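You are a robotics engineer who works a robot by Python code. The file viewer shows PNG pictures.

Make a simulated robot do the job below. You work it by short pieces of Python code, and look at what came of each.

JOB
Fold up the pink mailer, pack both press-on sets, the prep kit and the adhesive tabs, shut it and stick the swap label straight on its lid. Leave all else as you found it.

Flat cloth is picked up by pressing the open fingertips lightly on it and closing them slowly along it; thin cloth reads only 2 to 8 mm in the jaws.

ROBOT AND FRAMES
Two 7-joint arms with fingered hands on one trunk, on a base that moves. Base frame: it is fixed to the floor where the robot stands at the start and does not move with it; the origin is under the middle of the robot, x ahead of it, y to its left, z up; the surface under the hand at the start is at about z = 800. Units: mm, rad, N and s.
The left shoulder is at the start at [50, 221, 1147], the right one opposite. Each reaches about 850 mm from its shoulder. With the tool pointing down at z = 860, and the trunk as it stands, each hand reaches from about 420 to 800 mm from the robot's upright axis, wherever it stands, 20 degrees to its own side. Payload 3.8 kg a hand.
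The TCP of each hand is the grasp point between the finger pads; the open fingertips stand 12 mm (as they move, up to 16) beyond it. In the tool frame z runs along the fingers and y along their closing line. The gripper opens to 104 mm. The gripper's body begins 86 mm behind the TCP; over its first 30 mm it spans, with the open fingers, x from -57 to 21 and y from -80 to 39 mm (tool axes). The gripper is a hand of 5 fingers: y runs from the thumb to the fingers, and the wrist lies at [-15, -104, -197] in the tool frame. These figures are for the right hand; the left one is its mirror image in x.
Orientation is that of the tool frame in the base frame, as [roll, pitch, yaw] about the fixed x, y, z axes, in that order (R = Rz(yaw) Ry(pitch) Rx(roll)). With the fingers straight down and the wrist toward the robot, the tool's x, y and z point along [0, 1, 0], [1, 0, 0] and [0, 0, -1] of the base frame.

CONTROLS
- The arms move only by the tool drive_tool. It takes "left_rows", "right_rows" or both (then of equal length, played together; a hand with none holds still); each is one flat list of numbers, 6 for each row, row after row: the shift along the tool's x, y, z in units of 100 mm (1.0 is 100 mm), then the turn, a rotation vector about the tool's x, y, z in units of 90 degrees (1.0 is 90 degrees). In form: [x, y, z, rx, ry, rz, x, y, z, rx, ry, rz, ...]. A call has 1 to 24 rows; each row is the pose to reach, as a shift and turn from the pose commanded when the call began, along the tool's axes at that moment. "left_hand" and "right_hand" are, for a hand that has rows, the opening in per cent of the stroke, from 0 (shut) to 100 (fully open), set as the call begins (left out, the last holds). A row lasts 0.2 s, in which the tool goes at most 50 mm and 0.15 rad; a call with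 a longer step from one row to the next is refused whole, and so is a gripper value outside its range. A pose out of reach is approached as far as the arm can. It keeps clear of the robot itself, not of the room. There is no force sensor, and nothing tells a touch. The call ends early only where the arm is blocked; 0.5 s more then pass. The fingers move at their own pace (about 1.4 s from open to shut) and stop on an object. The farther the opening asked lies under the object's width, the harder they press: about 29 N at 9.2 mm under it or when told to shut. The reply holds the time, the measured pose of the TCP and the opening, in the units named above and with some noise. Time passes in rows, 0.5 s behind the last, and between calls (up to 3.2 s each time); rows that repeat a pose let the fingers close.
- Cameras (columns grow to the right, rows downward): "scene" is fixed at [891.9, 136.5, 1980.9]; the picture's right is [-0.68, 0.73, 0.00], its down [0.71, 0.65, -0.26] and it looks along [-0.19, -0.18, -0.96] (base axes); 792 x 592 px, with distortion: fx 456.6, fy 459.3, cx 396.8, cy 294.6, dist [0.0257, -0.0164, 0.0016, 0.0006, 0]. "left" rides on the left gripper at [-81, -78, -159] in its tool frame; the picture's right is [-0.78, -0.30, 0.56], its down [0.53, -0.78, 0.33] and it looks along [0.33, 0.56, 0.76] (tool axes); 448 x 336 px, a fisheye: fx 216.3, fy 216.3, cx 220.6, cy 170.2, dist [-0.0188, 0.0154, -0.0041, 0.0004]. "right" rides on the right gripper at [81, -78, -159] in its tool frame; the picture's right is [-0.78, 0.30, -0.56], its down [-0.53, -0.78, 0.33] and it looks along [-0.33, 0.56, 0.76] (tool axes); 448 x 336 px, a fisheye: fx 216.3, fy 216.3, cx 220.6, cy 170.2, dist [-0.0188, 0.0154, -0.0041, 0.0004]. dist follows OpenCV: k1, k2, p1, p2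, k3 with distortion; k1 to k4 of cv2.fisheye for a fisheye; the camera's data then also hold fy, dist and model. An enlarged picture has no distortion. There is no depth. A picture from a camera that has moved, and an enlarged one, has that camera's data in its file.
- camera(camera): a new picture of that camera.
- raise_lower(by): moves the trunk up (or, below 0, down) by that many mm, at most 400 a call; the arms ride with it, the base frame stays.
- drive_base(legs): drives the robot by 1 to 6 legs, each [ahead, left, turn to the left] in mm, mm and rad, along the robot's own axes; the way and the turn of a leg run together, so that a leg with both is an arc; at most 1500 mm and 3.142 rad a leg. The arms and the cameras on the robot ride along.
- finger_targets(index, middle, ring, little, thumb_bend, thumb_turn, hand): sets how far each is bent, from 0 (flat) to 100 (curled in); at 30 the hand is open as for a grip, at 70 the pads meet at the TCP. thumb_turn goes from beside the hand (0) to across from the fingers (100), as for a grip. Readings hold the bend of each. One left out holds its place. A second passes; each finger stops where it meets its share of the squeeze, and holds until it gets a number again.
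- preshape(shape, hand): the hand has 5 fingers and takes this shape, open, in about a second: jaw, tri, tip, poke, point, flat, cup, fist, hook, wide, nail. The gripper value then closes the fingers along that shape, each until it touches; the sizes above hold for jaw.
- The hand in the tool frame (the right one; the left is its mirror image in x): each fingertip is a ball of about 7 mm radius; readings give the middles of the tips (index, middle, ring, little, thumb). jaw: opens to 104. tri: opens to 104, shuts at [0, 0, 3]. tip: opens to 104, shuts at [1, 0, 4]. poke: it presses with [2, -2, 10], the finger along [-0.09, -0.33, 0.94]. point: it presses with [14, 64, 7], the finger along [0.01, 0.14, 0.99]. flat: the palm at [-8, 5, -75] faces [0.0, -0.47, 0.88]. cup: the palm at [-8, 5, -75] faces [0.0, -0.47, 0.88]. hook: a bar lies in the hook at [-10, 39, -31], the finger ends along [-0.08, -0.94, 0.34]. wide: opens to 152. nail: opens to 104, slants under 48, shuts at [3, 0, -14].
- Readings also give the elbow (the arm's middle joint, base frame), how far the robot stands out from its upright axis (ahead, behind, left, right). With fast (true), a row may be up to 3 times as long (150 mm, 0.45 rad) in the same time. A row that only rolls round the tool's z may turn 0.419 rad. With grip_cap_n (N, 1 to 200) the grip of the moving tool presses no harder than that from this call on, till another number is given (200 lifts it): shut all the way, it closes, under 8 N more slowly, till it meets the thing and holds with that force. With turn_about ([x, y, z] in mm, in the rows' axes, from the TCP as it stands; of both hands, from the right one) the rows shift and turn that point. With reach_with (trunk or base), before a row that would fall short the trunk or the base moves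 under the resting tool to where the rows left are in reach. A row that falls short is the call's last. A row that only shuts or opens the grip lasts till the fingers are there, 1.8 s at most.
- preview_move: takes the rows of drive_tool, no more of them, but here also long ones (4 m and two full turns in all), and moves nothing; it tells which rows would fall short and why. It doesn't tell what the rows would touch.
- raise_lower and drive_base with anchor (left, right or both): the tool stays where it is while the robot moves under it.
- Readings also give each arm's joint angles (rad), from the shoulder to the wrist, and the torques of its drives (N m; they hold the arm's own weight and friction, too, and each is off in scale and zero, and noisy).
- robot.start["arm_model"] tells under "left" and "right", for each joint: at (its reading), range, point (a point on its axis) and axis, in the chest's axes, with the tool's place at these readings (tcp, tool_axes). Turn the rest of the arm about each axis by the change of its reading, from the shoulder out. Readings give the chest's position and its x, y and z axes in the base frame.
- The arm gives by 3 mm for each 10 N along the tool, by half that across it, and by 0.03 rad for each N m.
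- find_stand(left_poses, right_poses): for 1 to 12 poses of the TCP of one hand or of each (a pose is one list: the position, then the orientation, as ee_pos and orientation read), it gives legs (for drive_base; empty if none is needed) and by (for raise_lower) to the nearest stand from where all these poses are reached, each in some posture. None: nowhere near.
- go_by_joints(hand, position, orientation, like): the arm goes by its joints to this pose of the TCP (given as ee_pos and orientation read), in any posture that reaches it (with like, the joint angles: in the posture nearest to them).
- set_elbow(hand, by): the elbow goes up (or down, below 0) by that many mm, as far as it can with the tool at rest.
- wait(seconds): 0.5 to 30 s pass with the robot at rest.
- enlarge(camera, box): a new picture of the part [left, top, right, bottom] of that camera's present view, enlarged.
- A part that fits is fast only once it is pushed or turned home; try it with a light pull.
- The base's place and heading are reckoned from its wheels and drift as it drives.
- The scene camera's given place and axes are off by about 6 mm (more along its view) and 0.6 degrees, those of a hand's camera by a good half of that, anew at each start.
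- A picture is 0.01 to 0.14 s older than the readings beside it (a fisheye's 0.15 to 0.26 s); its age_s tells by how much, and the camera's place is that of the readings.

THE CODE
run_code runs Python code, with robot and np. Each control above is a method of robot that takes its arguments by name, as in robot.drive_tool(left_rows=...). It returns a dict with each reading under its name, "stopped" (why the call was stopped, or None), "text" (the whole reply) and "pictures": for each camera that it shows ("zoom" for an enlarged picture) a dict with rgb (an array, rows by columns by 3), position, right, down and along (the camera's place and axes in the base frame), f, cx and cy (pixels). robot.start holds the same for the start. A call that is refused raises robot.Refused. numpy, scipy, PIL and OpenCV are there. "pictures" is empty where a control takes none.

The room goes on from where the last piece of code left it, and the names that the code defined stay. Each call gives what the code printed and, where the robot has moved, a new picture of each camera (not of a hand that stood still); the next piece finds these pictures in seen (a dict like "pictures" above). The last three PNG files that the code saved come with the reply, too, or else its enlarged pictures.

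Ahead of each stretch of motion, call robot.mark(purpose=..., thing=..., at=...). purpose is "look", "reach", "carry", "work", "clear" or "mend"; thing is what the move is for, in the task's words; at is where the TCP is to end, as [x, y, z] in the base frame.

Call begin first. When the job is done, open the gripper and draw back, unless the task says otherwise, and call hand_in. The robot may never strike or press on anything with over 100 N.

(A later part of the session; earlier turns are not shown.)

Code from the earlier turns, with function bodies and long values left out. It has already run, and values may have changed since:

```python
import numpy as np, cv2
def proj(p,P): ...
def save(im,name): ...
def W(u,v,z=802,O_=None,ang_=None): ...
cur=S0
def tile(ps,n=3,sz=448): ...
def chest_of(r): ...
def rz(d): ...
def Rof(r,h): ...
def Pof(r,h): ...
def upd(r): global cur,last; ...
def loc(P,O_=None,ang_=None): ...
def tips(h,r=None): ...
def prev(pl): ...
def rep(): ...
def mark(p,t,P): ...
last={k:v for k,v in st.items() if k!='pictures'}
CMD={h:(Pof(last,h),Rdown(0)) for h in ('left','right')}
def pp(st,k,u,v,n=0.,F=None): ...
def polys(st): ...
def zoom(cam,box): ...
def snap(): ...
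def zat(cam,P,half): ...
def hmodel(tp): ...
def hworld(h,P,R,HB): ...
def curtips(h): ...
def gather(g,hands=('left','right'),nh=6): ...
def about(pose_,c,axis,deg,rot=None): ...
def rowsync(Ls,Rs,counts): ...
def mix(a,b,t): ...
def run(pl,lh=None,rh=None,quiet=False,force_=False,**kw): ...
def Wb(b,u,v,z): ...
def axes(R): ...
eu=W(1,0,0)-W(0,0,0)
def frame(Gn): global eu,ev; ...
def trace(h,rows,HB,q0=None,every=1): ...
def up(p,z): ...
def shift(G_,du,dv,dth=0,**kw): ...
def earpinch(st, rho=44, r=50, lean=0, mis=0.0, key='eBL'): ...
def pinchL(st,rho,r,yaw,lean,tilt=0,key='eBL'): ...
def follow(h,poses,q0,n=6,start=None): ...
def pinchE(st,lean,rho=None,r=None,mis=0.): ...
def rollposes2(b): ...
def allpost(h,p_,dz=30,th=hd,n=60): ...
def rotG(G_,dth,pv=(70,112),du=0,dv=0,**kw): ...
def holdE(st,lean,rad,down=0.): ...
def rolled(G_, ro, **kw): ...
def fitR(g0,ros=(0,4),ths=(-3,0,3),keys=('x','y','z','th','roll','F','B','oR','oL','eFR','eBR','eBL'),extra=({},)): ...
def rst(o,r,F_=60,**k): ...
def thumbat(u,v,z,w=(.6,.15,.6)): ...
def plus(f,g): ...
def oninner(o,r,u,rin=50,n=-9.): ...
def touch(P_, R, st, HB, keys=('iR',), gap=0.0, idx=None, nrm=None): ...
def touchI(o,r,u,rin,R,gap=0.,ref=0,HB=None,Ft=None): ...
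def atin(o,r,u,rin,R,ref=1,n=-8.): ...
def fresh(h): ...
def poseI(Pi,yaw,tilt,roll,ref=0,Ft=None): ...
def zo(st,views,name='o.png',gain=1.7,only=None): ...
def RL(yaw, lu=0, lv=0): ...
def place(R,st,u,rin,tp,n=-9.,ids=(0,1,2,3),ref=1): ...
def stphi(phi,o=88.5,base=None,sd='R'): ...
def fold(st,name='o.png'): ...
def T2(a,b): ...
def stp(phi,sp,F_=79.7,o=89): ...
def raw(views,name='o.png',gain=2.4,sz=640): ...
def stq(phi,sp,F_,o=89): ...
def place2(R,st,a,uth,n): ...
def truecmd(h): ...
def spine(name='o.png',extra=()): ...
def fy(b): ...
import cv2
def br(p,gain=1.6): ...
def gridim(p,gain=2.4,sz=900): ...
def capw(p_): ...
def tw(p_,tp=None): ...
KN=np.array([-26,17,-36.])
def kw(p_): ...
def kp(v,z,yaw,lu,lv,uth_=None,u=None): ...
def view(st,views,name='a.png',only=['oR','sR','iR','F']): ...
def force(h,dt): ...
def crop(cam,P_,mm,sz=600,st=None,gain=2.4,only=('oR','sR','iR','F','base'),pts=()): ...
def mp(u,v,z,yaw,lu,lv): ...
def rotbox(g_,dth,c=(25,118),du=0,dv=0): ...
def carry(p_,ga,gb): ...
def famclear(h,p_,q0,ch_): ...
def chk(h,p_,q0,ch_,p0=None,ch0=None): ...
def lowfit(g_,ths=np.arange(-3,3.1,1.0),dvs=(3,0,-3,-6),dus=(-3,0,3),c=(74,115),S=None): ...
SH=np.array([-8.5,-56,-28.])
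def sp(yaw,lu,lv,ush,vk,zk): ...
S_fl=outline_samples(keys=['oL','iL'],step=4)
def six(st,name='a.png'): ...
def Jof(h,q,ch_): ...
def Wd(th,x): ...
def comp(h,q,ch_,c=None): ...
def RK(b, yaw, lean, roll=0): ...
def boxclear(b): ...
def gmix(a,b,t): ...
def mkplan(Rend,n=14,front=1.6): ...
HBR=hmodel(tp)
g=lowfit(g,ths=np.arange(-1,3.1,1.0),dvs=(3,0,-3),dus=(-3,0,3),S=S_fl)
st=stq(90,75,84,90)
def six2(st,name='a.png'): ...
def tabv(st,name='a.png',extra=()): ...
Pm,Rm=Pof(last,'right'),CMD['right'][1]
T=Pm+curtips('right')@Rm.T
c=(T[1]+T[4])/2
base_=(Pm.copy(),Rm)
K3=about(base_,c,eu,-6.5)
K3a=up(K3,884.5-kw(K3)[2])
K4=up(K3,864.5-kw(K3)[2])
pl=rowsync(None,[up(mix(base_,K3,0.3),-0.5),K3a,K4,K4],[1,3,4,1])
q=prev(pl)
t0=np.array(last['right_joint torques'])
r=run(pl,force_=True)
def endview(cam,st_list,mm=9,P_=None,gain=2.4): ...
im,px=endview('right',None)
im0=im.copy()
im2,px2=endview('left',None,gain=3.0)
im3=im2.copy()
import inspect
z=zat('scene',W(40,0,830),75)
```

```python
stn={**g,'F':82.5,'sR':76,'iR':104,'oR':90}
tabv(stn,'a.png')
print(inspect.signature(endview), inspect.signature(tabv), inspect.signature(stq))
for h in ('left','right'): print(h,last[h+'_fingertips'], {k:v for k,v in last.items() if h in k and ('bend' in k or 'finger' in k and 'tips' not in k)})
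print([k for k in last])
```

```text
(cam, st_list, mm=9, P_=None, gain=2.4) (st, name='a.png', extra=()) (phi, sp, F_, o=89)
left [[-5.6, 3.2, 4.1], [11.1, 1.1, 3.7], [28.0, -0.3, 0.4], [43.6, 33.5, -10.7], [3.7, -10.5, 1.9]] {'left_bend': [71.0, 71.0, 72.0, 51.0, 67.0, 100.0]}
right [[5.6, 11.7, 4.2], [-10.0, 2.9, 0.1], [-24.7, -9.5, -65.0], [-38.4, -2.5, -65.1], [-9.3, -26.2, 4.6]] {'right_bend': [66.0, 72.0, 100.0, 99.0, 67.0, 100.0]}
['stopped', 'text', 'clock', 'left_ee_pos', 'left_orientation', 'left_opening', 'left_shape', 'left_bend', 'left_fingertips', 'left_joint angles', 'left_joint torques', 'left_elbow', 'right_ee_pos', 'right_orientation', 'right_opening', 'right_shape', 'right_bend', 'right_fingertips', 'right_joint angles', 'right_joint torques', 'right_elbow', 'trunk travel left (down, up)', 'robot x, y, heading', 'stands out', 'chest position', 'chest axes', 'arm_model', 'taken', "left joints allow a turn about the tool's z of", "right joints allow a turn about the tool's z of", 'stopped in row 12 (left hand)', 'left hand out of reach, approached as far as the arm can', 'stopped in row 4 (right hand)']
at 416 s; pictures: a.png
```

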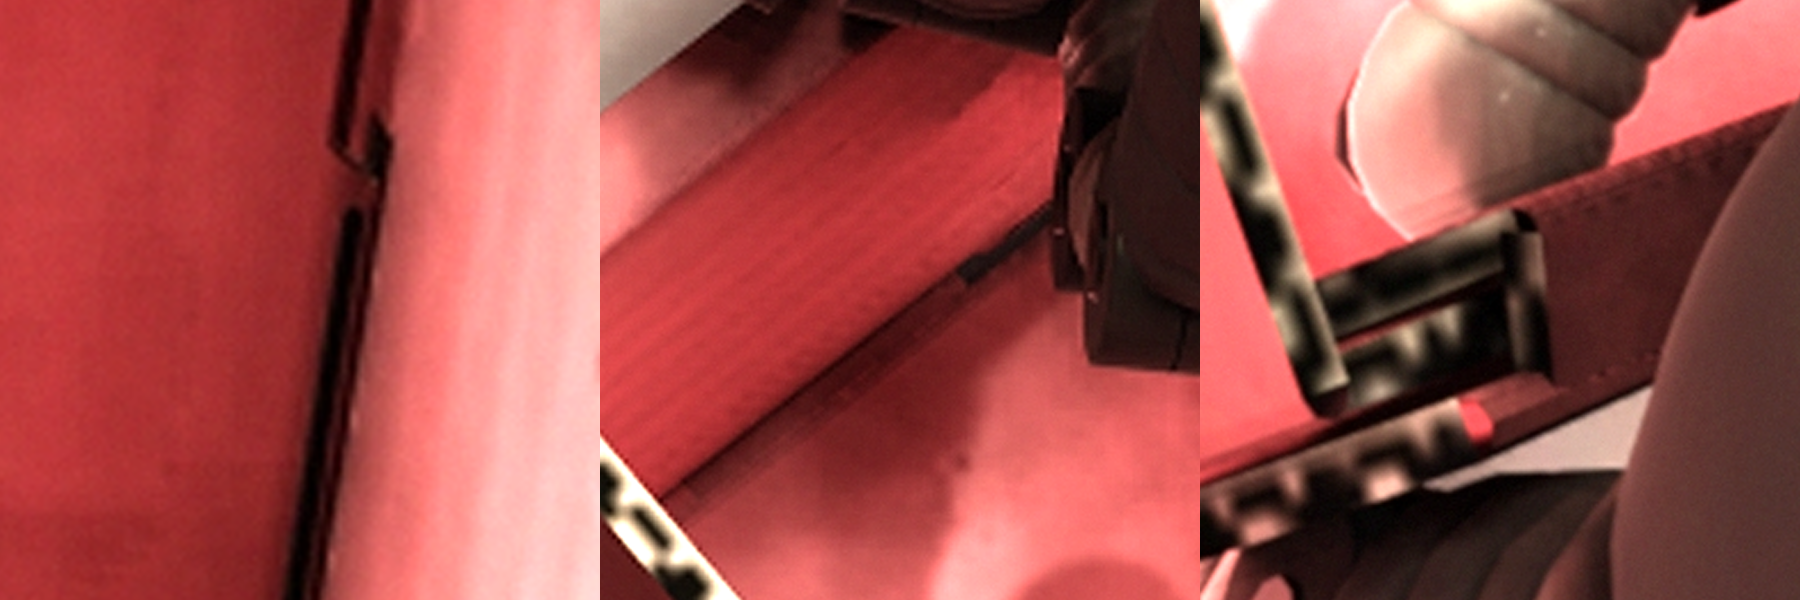

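```python
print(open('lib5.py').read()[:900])
for F_ in (82.5,85,88,90):
    s_={**stn,'F':F_}
    print(F_, loc(polys(s_)['eFR']).round(1).tolist())
print('eBR',loc(polys(stn)['eBR']).round(1).tolist())
for k in ('oR','sR','iR'): print(k,loc(polys(stn)[k]).round(1).tolist())
Pc=W(-74,-115,872)
a=crop('right',Pc,16,sz=900,st=stn,only=('oR','sR','iR','F','eFR'))
b=crop('right',Pc,16,sz=900)
save(np.hstack([a,b]),'a.png')
```

```text
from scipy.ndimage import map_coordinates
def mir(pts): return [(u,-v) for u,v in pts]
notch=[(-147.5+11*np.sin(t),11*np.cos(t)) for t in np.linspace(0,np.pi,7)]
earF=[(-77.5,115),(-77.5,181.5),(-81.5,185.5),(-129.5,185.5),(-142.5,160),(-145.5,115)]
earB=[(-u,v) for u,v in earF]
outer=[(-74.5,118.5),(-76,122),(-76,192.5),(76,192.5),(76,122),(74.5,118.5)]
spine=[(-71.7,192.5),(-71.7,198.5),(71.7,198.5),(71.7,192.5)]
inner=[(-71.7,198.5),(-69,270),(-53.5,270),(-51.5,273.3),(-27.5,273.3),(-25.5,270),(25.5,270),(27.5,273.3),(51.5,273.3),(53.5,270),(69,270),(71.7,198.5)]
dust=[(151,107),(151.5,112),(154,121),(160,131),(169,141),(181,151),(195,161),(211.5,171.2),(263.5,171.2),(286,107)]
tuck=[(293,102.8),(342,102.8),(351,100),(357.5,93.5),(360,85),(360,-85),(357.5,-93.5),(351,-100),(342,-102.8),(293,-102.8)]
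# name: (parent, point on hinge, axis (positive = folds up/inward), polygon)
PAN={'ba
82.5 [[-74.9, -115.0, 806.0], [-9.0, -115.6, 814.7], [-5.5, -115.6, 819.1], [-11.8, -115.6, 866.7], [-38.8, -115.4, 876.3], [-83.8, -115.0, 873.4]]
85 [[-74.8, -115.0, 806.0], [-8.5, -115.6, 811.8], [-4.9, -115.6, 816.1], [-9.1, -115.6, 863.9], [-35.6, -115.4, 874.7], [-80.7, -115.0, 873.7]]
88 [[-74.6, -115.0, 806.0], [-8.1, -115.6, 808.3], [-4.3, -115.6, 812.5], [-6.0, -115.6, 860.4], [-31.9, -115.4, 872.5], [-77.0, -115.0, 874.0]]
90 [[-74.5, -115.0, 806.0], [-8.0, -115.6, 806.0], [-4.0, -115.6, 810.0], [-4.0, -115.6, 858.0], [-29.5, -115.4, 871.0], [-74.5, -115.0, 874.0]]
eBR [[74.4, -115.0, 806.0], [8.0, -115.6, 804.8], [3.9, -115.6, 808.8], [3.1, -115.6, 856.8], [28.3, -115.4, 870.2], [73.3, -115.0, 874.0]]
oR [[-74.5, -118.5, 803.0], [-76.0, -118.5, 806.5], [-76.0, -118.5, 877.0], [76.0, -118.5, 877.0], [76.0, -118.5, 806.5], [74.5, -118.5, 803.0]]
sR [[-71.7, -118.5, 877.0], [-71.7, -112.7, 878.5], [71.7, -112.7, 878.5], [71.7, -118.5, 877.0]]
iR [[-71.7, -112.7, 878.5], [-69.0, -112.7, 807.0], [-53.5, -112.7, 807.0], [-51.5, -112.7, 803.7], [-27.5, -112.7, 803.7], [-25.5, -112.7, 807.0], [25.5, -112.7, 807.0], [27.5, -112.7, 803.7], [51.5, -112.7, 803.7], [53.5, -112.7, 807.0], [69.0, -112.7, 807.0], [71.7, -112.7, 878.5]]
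at 416 s; pictures: a.png
```

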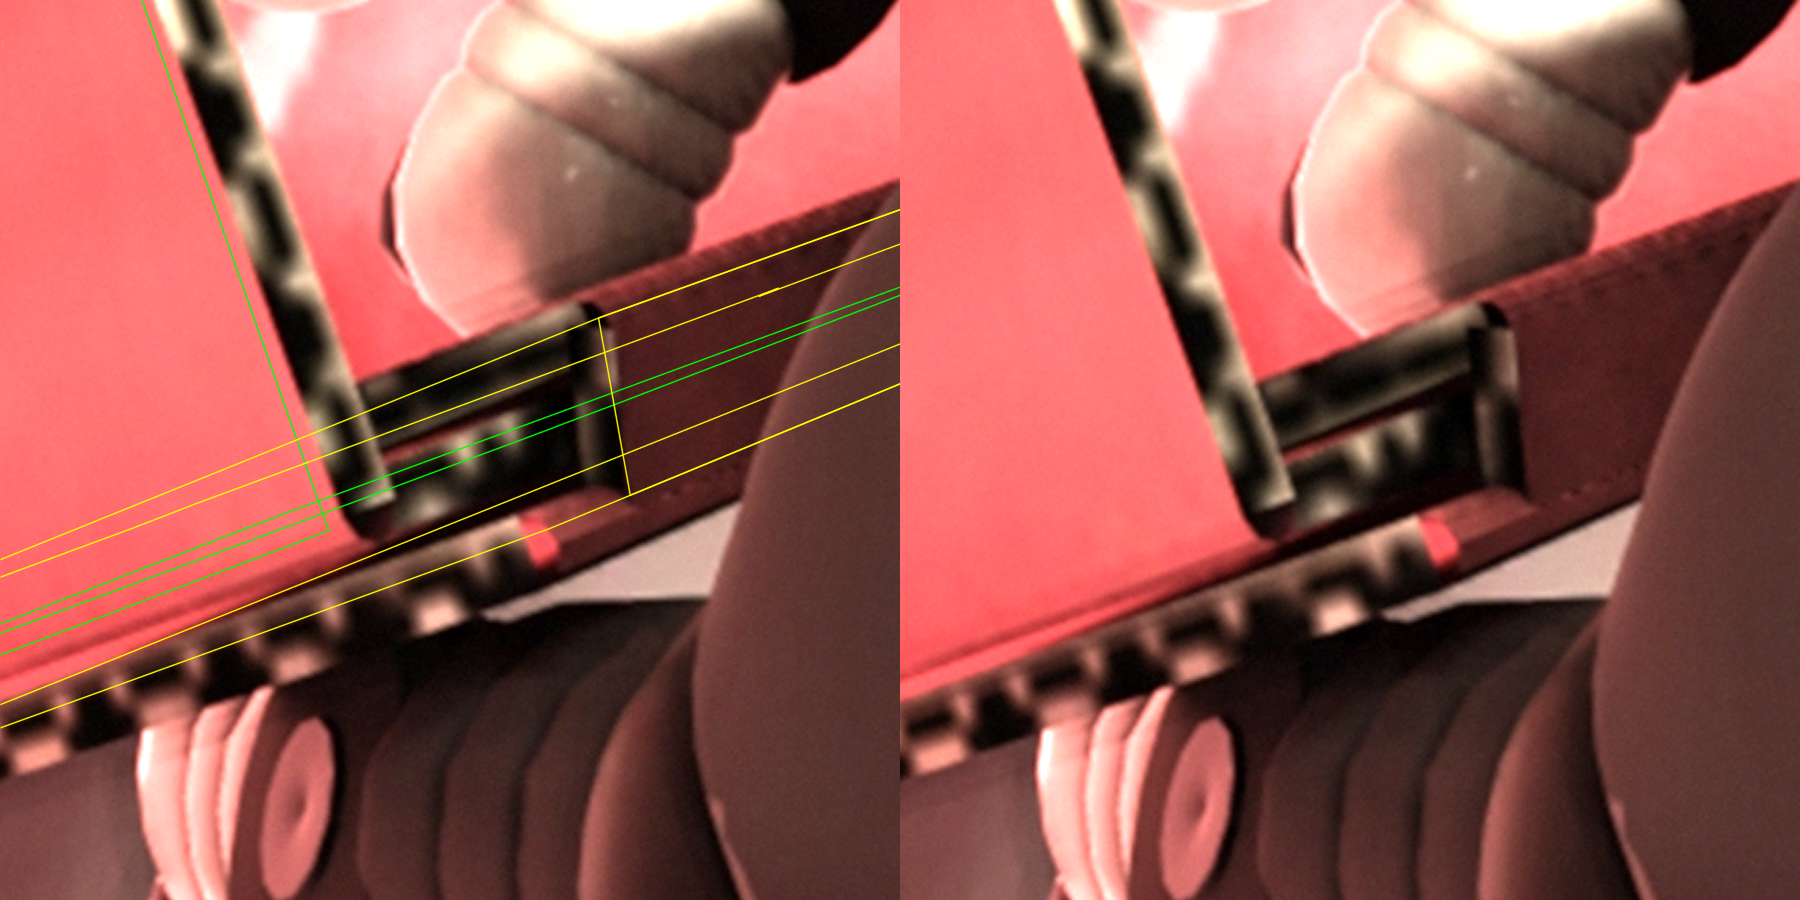

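```python
def gauge():
    a=zat('left',W(-30,-112,806),7) if False else None
    return [crop('left',W(-27,-112,806),9,sz=600), crop('right',W(-74,-115,874),12,sz=600)]
G0=gauge()
P0,R0=CMD['right']
mark('work','right side wall of the pink mailer',P0+[0,0,15])
pl={'right':[(P0+[0,0,-1.5],R0),(P0+[0,0,-3],R0),(P0+[0,0,-3],R0)]}
r=run(pl,grip_cap_n=10)
G1=gauge()
save(np.vstack([np.hstack(G0),np.hstack(G1)]),'a.png')
print(last['right_bend'],last['right_fingertips'])
```

```text
L loc [ 15.7 120.5 830.7] dev [ 0.3 -0.7 12.7] drot [-0.5 -1.   0.4] open 0.0 q [ 0.69  0.96 -0.83  1.06  2.07 -0.98 -2.28] elb [ 304.  364. 1106.]
R loc [-39.7 -99.7 844. ] dev [ 8.1  2.2 22.3] drot [-0.7 -2.8  0.3] open 27.0 q [ 1.52  0.   -2.2   1.1  -1.91  0.15 -2.65] elb [ 222. -299. 1197.]
  sign clr 52 chest [-20.5, 5.4, 1246.2] t 417.0 stopped None
[66.0, 72.0, 100.0, 99.0, 67.0, 100.0] [[5.6, 11.7, 4.2], [-9.7, 2.0, 0.5], [-25.0, -10.0, -66.0], [-38.4, -2.5, -65.1], [-10.0, -27.2, 4.4]]
at 417 s; pictures: scene, a.png
```

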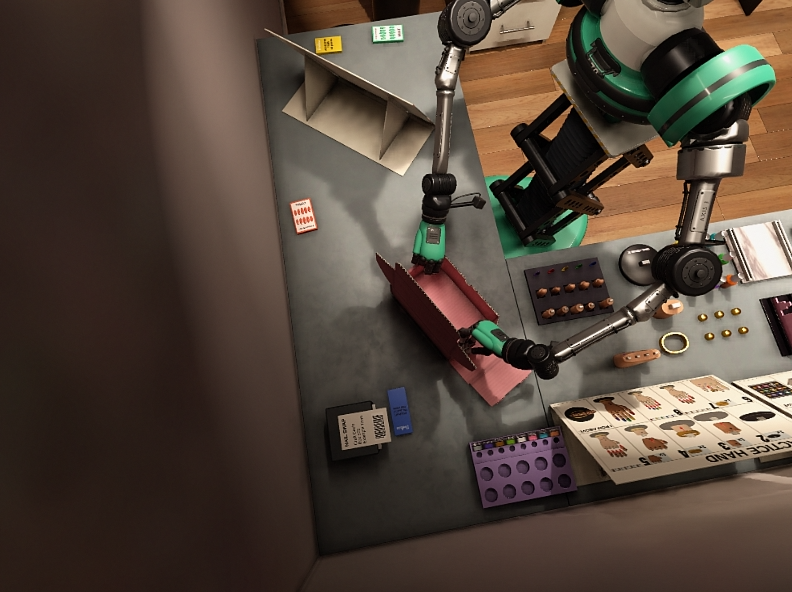

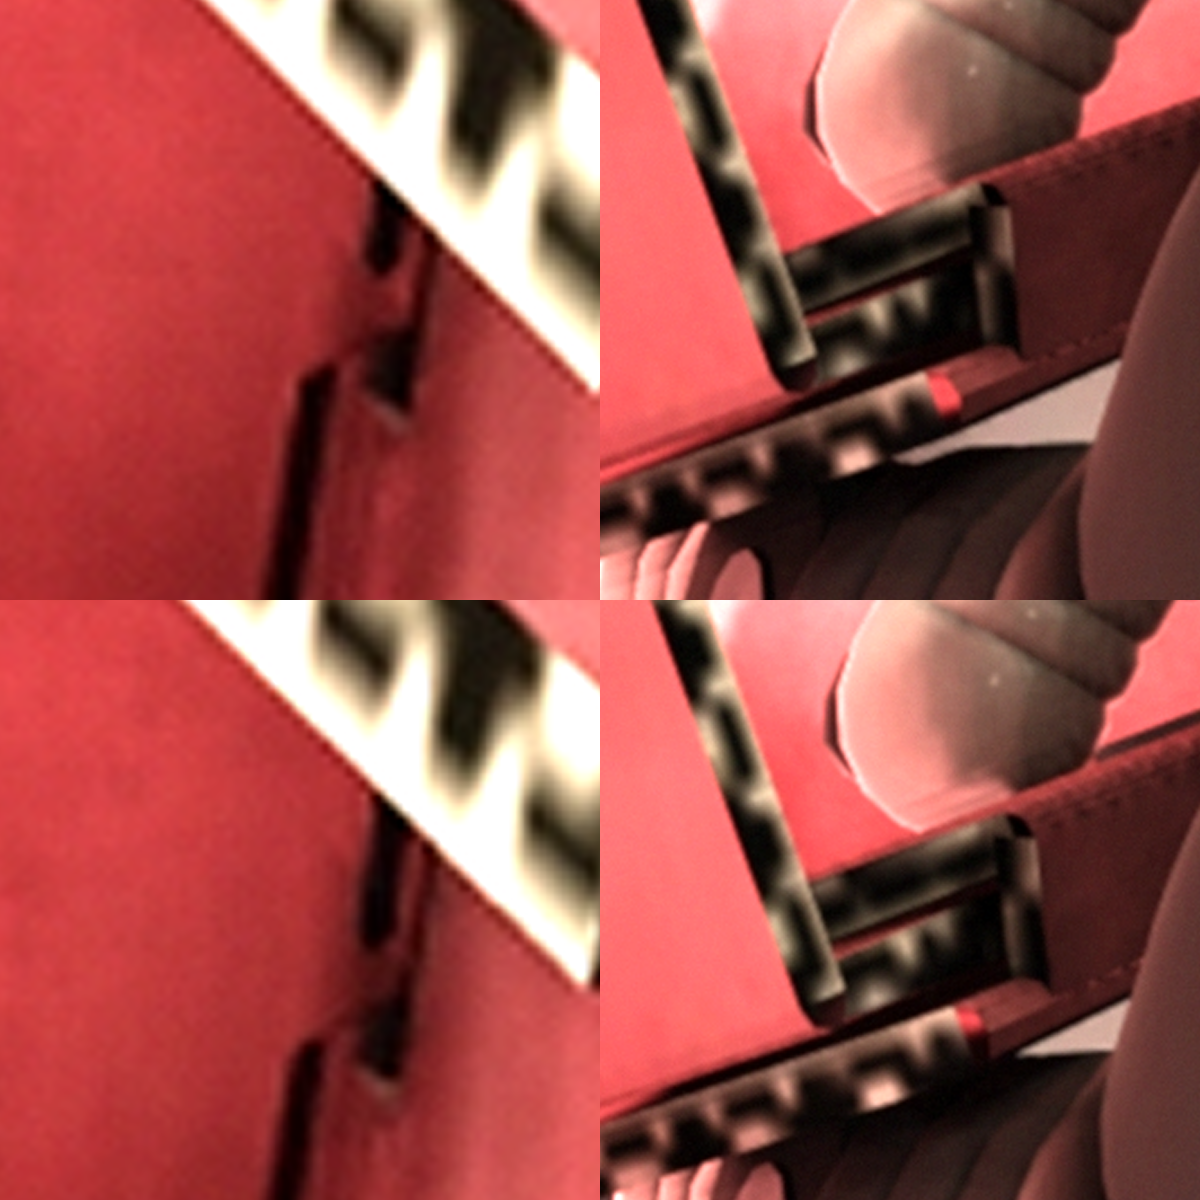

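```python
snap()
ps=gather(g); g=lowfit(g,ths=np.array([0,1.,2]),dvs=(0,),dus=(0,),S=S_fl); frame(g); print(g)
a=zoom('left',[365,295,425,335]); 
ims=[cv2.resize(np.clip(a['rgb']*1.3,0,255).astype('uint8'),(900,600))]
ims.append(cv2.resize(crop('left',W(-5,-112,806),26,sz=900),(900,900))[150:750])
save(np.hstack(ims),'a.png')
ims=[crop('scene',W(-40,112,804),25,sz=600,gain=1.6),crop('scene',W(40,-112,806),25,sz=600,gain=3),crop('scene',pp(g,'iL',-40,270),25,sz=600,gain=1.6)]
save(np.hstack(ims),'b.png')
```

```text
[(118.0, 0.0, 0.0, 0.0), (102.0, 1.0, 0.0, 0.0), (78.0, 2.0, 0.0, 0.0)]
{'x': 610.46, 'y': 35.4, 'th': -7.94, 'oL': 3.4} n 140 rms 0.41
{'x': 610.4635552633839, 'y': 35.39563686155431, 'z': 803.0, 'th': -7.942634995107342, 'F': 88, 'eFL': 58, 'eFR': 89.5, 'B': 91, 'eBL': 98, 'oL': 3.398404184213609, 'rL': 3, 'eBR': 89.5, 'lid': -2, 'oR': 88.5, 'rR': 118, 'dL': 0.6678078301980896, 'sR': 44, 'iR': 109.5}
at 417 s; pictures: a.png, b.png
```

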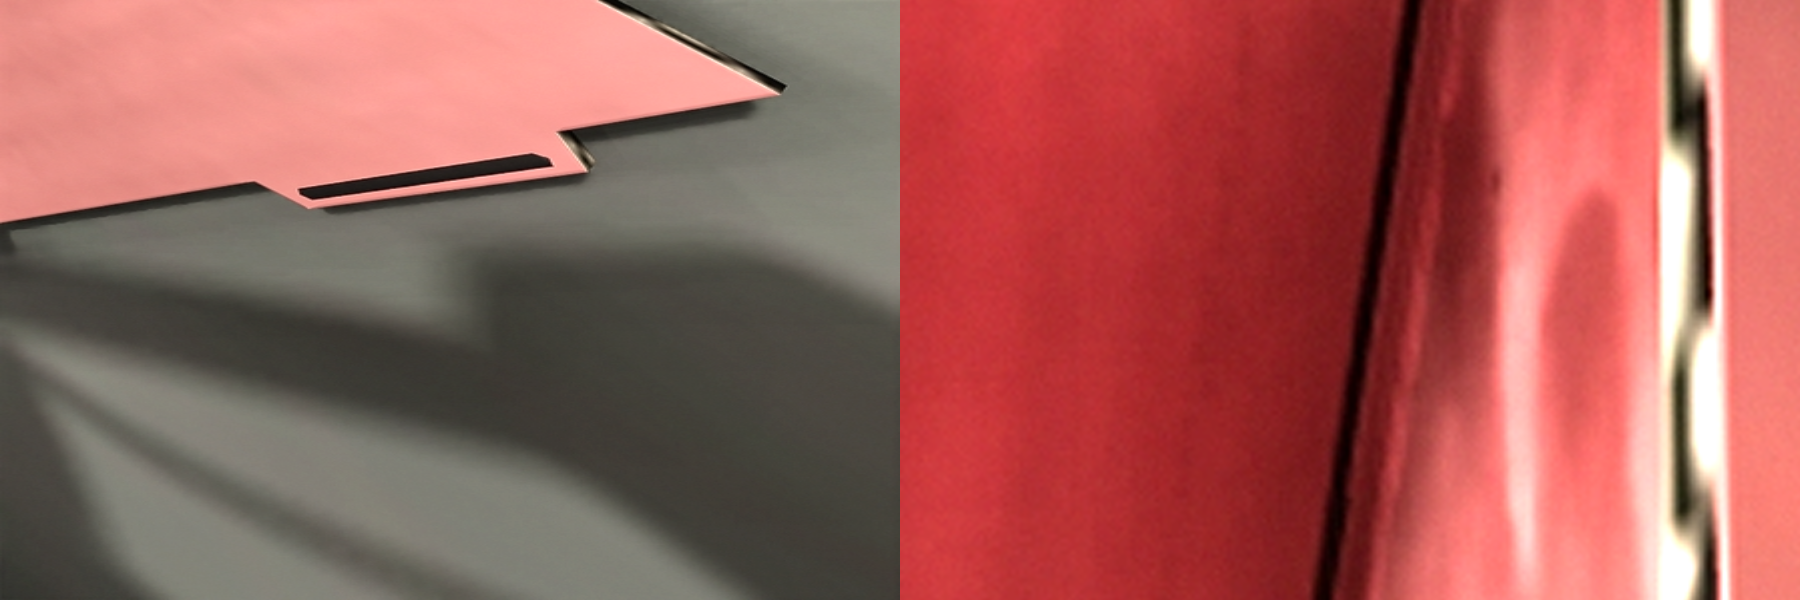

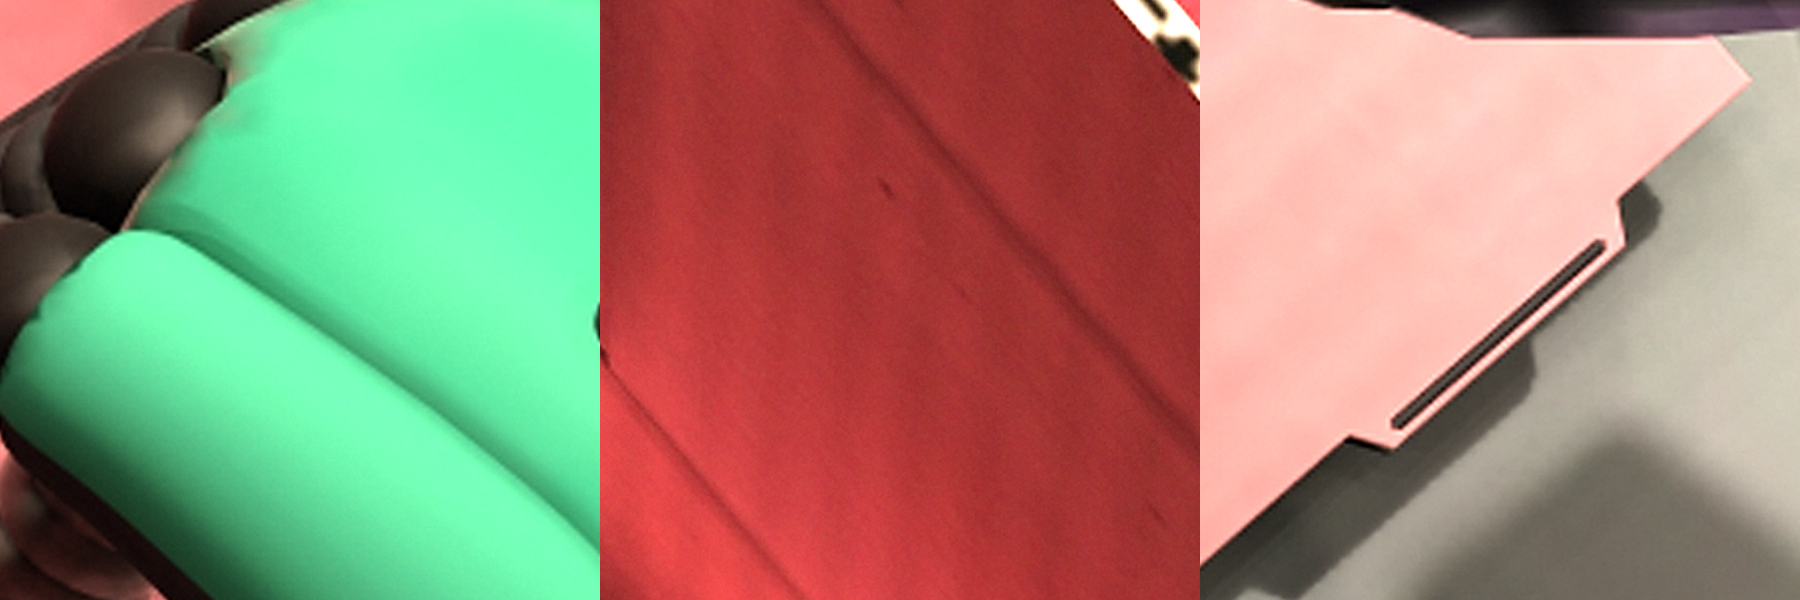

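```python
def avgzoom(cam,P,half,n=6):
    ps=[zat(cam,P,half) for i in range(n)]
    p=dict(ps[0]); p['rgb']=np.mean([q['rgb'].astype(float) for q in ps],0); return p
def rectify(p,P0,ex,ey,w,h,s):
    xs=(np.arange(int(w*s))/s-w/2); ys=(h/2-np.arange(int(h*s))/s); X,Y=np.meshgrid(xs,ys)
    Pw=P0+X.ravel()[:,None]*ex+Y.ravel()[:,None]*ey; uv=proj(p,Pw).astype(np.float32)
    return cv2.remap(p['rgb'].astype(np.float32),uv[:,0].reshape(X.shape),uv[:,1].reshape(X.shape),cv2.INTER_CUBIC)
def gam(im,gain=2.0,ga=0.7): return (255*np.clip(im*gain/255,0,1)**ga).astype('uint8')
eu=W(1,0,0)-W(0,0,0); ev=W(0,1,0)-W(0,0,0); ez=np.array([0,0,1.])
pL=avgzoom('left',W(0,-112,805),28)
print(loc(np.array(pL['position'])), pL['rgb'].shape, pL['f'])
im=gam(rectify(pL,W(0,-112,804.5),-eu,-ev,120,24,15),1.6)
for v in range(-122,-100,2):
    y=int((12-(-(v+112)))*15); cv2.line(im,(0,y),(15,y),(255,255,0),1); cv2.putText(im,str(v),(18,y+4),0,0.4,(255,255,0),1)
pS=avgzoom('scene',W(0,-112,805),40)
print(loc(np.array(pS['position'])))
im2=gam(rectify(pS,W(0,-112,804.5),-eu,-ev,120,24,15),2.5)
pR=avgzoom('right',W(0,112,805),30)
print(loc(np.array(pR['position'])))
im3=gam(rectify(pR,W(0,112,804.5),-eu,-ev,120,24,15),1.2)
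save(np.vstack([im,im2,im3]),'a.png')
```

```text
[-110.97  241.29  917.1 ] (448, 448, 3) 1496.4
[ 270.94  145.44 1980.9 ]
[-186.64 -112.97  977.3 ]
at 417 s; pictures: a.png
```

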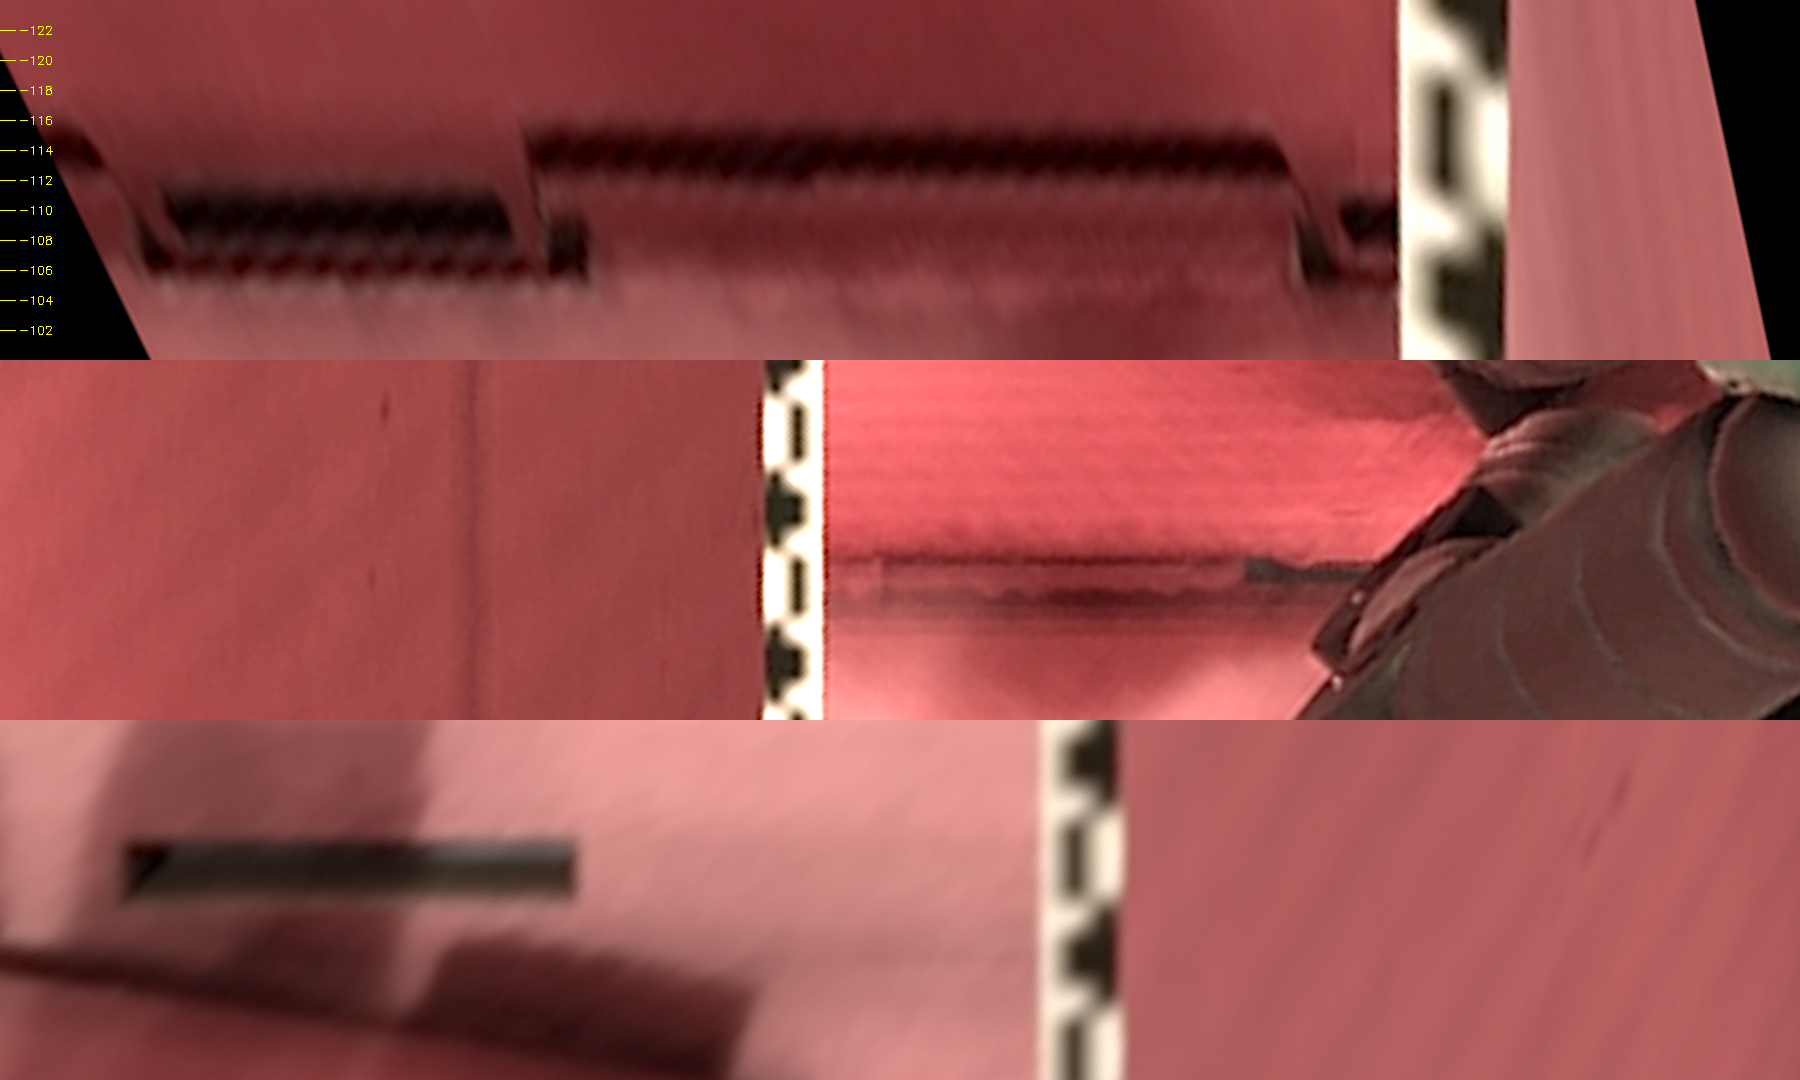

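```python
ch=chest_of(last)
for h in ('left','right'):
    C=comp(h,np.array(last[h+'_joint angles']),ch); print(h,np.round(C,2) if not isinstance(C,tuple) else [np.round(c,2) for c in C])
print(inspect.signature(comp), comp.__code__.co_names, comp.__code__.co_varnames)
pR_=(Pof(last,'right'),Rof(last,'right'))
print('KN',KN,'SH',SH,'kw',loc(kw(pR_)),'tips',loc(tips('right')).round(1))
print(axes(pR_[1]), 'x',(rz(-g['th'])@pR_[1][:,0]).round(2))
HB=hmodel(curtips('right')); Bw=hworld('right',*pR_,HB); print(np.c_[loc(Bw[29:35,:3]),Bw[29:35,3]].round(1))
stn={**g,'F':82.5,'sR':76,'iR':104,'oR':90}
ims=[crop('right',W(-70,-125,865),60,sz=900,gain=2.6),crop('left',W(-55,-115,870),75,sz=900,gain=2.6)]
save(np.hstack(ims),'a.png')
```

```text
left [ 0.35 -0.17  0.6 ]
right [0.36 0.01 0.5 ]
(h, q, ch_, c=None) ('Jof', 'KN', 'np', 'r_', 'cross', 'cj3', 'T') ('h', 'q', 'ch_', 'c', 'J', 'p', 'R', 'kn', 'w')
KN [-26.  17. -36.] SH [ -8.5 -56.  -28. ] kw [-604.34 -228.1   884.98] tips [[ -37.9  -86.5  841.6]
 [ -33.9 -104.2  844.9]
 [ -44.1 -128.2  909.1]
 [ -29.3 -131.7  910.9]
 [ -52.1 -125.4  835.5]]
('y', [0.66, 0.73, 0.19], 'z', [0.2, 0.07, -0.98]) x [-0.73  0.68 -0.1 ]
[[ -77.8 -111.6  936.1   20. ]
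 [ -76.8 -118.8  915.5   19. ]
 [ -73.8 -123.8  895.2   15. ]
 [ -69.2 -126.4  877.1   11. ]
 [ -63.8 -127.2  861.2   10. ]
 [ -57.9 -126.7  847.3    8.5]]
at 417 s; pictures: a.png
```

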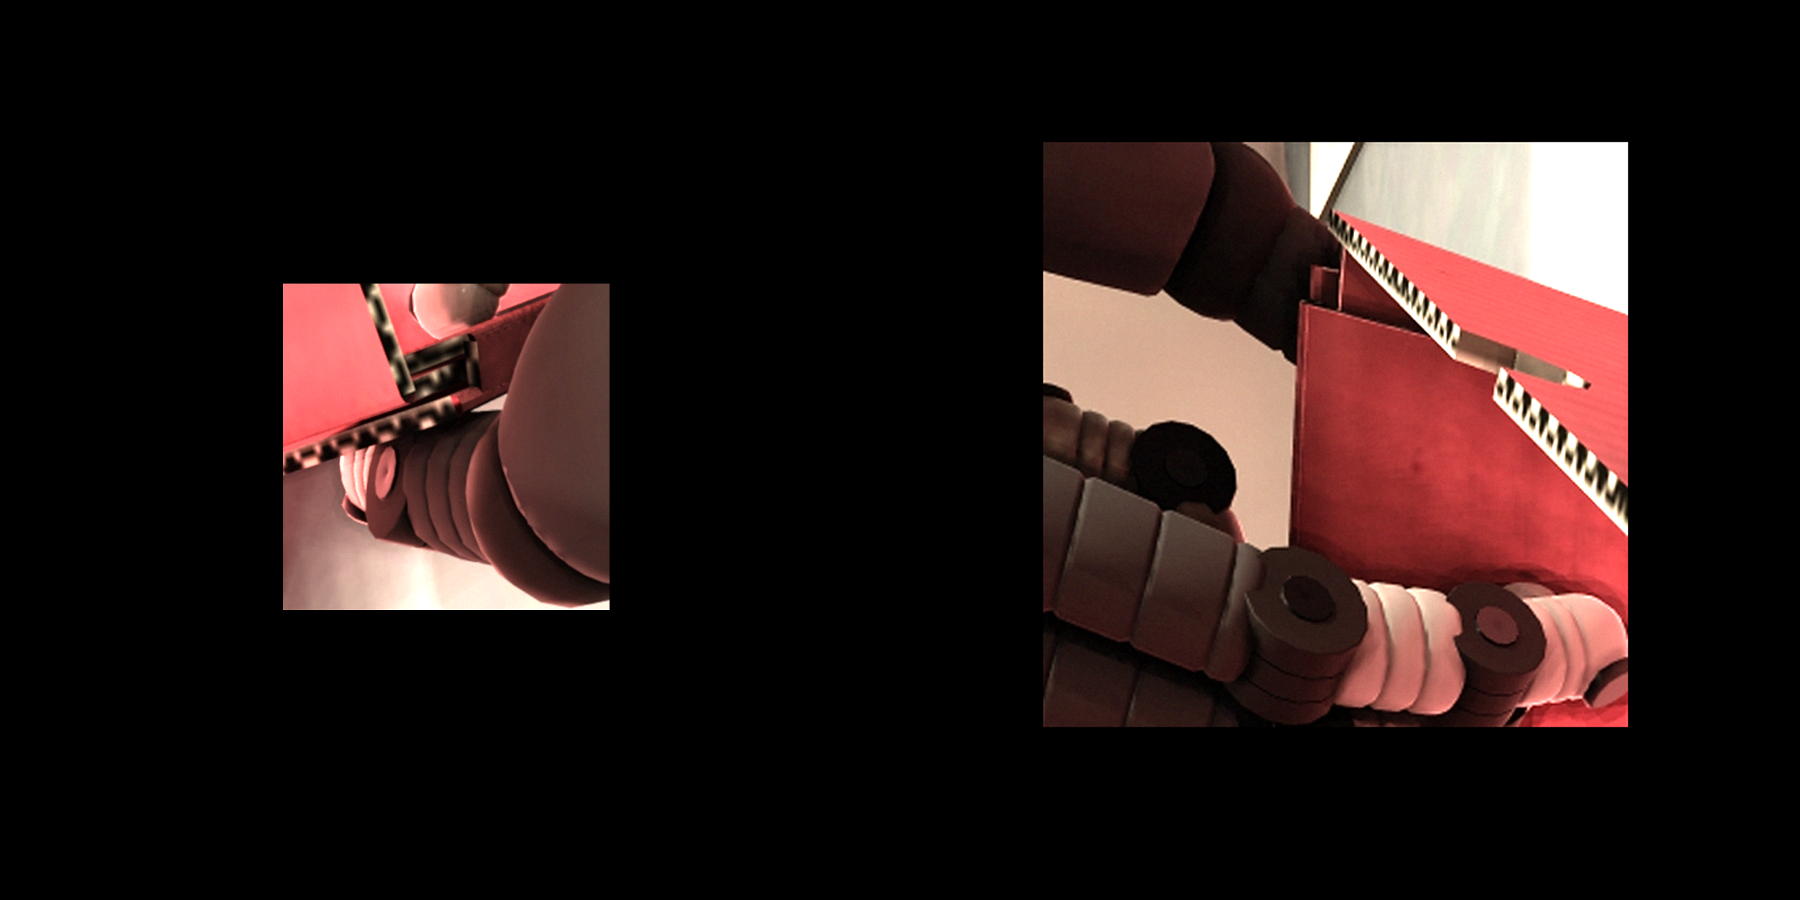

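```python
P0,R0=CMD['right']
P1=P0+eu*(-2.0)+[0,0,3.]
mark('mend','right side wall of the pink mailer',Pof(last,'right'))
r=run({'right':[(P1,R0)]},grip_cap_n=18)
r=upd(robot.finger_targets(thumb_bend=20,hand='right')); rep()
print(last['right_bend'],last['right_fingertips'])
G2=gauge()
save(np.vstack([np.hstack(G1),np.hstack(G2)]),'a.png')
```

```text
L loc [ 15.9 120.6 830.6] dev [ 0.5 -0.6 12.6] drot [-0.4 -0.9  0.2] open 0.0 q [ 0.69  0.97 -0.83  1.07  2.08 -0.97 -2.28] elb [ 300.  365. 1111.]
R loc [ -45.3 -100.9  843.9] dev [ 7.2  0.2 19.2] drot [-0.5 -2.4  0.3] open 25.4 q [ 1.52  0.02 -2.19  1.13 -1.94  0.17 -2.64] elb [ 223. -300. 1200.]
  sign clr 50 chest [-18.5, 5.1, 1246.5] t 417.6 stopped None
L loc [ 15.9 120.5 830.6] dev [ 0.5 -0.7 12.6] drot [-0.4 -0.9  0.2] open 0.0 q [ 0.69  0.97 -0.83  1.07  2.08 -0.97 -2.28] elb [ 300.  365. 1111.]
R loc [ -45.7 -100.8  844. ] dev [ 6.8  0.4 19.3] drot [-0.2 -2.1  0.3] open 68.6 q [ 1.52  0.02 -2.2   1.13 -1.91  0.16 -2.65] elb [ 223. -304. 1201.]
  sign clr 50 chest [-18.2, 5.2, 1246.6] t 418.6 stopped None
[66.0, 72.0, 100.0, 99.0, 17.0, 100.0] [[5.6, 11.7, 4.2], [-10.0, 4.1, 0.1], [-24.0, -9.3, -64.1], [-38.4, -2.5, -65.1], [-17.9, -67.2, -4.9]]
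at 419 s; pictures: scene, right, a.png
```

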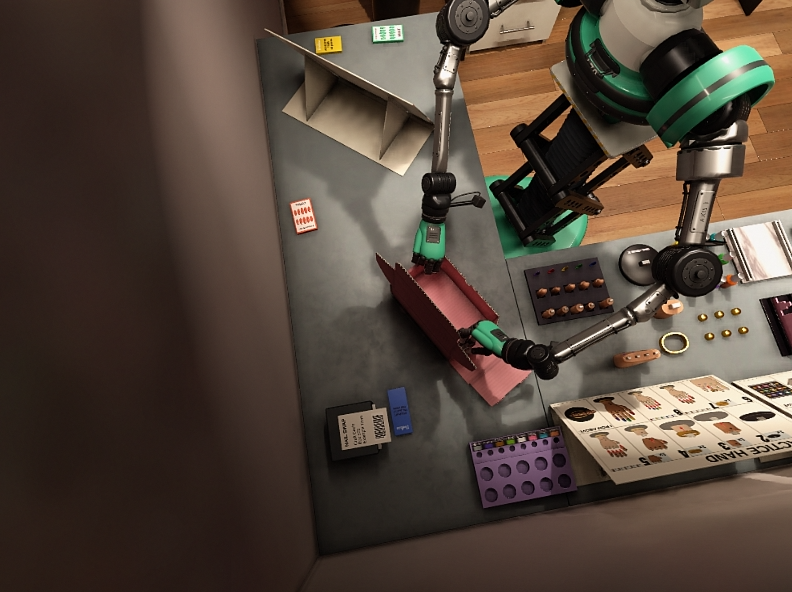

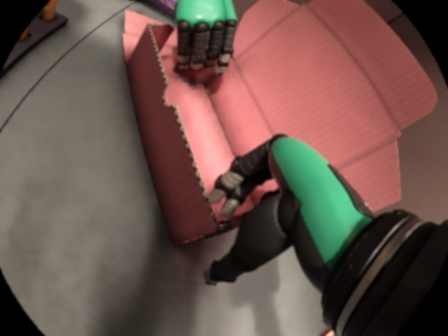

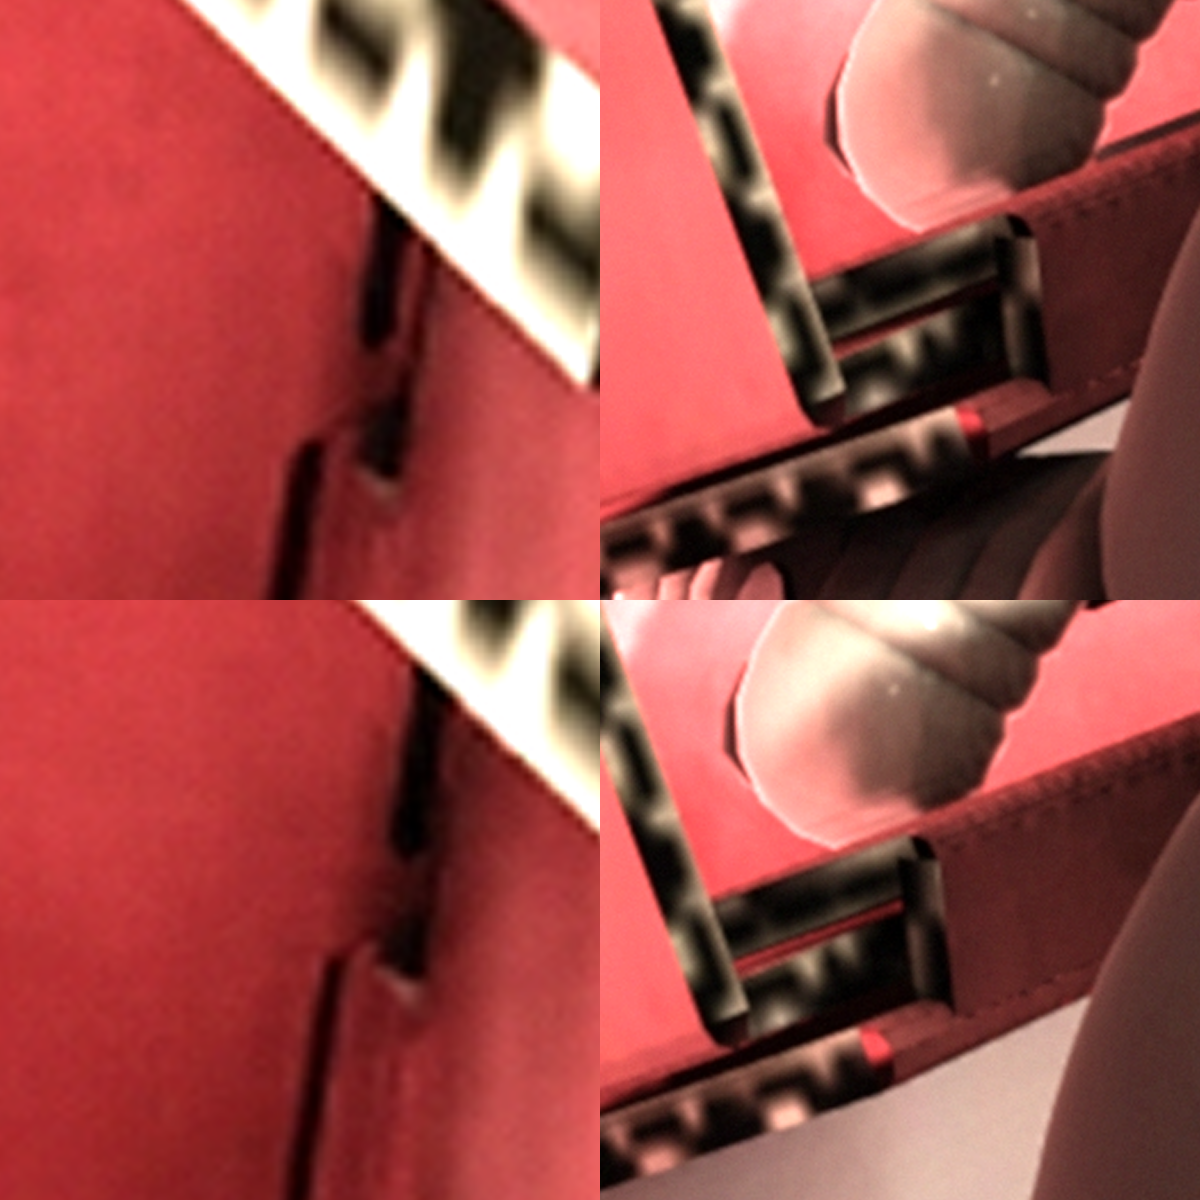

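```python
ps=gather(g); g=lowfit(g,ths=np.array([-2,-1,0.]),dvs=(0,),dus=(0,),S=S_fl); frame(g)
def tabrect():
    pL=avgzoom('left',W(0,-112,805),28)
    im=gam(rectify(pL,W(0,-112,804.5),-eu,-ev,120,24,15),1.6)
    for v in range(-122,-100,2):
        y=int((12-(-(v+112)))*15); cv2.line(im,(0,y),(15,y),(255,255,0),1); cv2.putText(im,str(v),(18,y+4),0,0.4,(255,255,0),1)
    pS=avgzoom('scene',W(0,-112,805),40)
    im2=gam(rectify(pS,W(0,-112,804.5),-eu,-ev,120,24,15),2.5)
    return im,im2
T0=(im,im2); T1=tabrect()
save(np.vstack([T0[0],T1[0],T0[1],T1[1]]),'a.png')
print(loc(kw((Pof(last,'right'),Rof(last,'right')))) , loc(Pof(last,'right')+Rof(last,'right')@KN), loc(tips('right')).round(1))
```

```text
[(114.0, 0.0, 0.0, 0.0), (108.0, -1.0, 0.0, 0.0), (68.0, -2.0, 0.0, 0.0)]
{'x': 610.21, 'y': 35.57, 'th': -7.91, 'oL': 2.11} n 120 rms 0.63
[-606.43 -230.35  884.63] [ -22.15 -109.09  884.63] [[ -41.   -88.2  841.6]
 [ -35.5 -104.7  845.5]
 [ -46.3 -129.   907.1]
 [ -31.6 -134.   910.6]
 [ -77.8 -162.3  837.8]]
at 419 s; pictures: a.png
```

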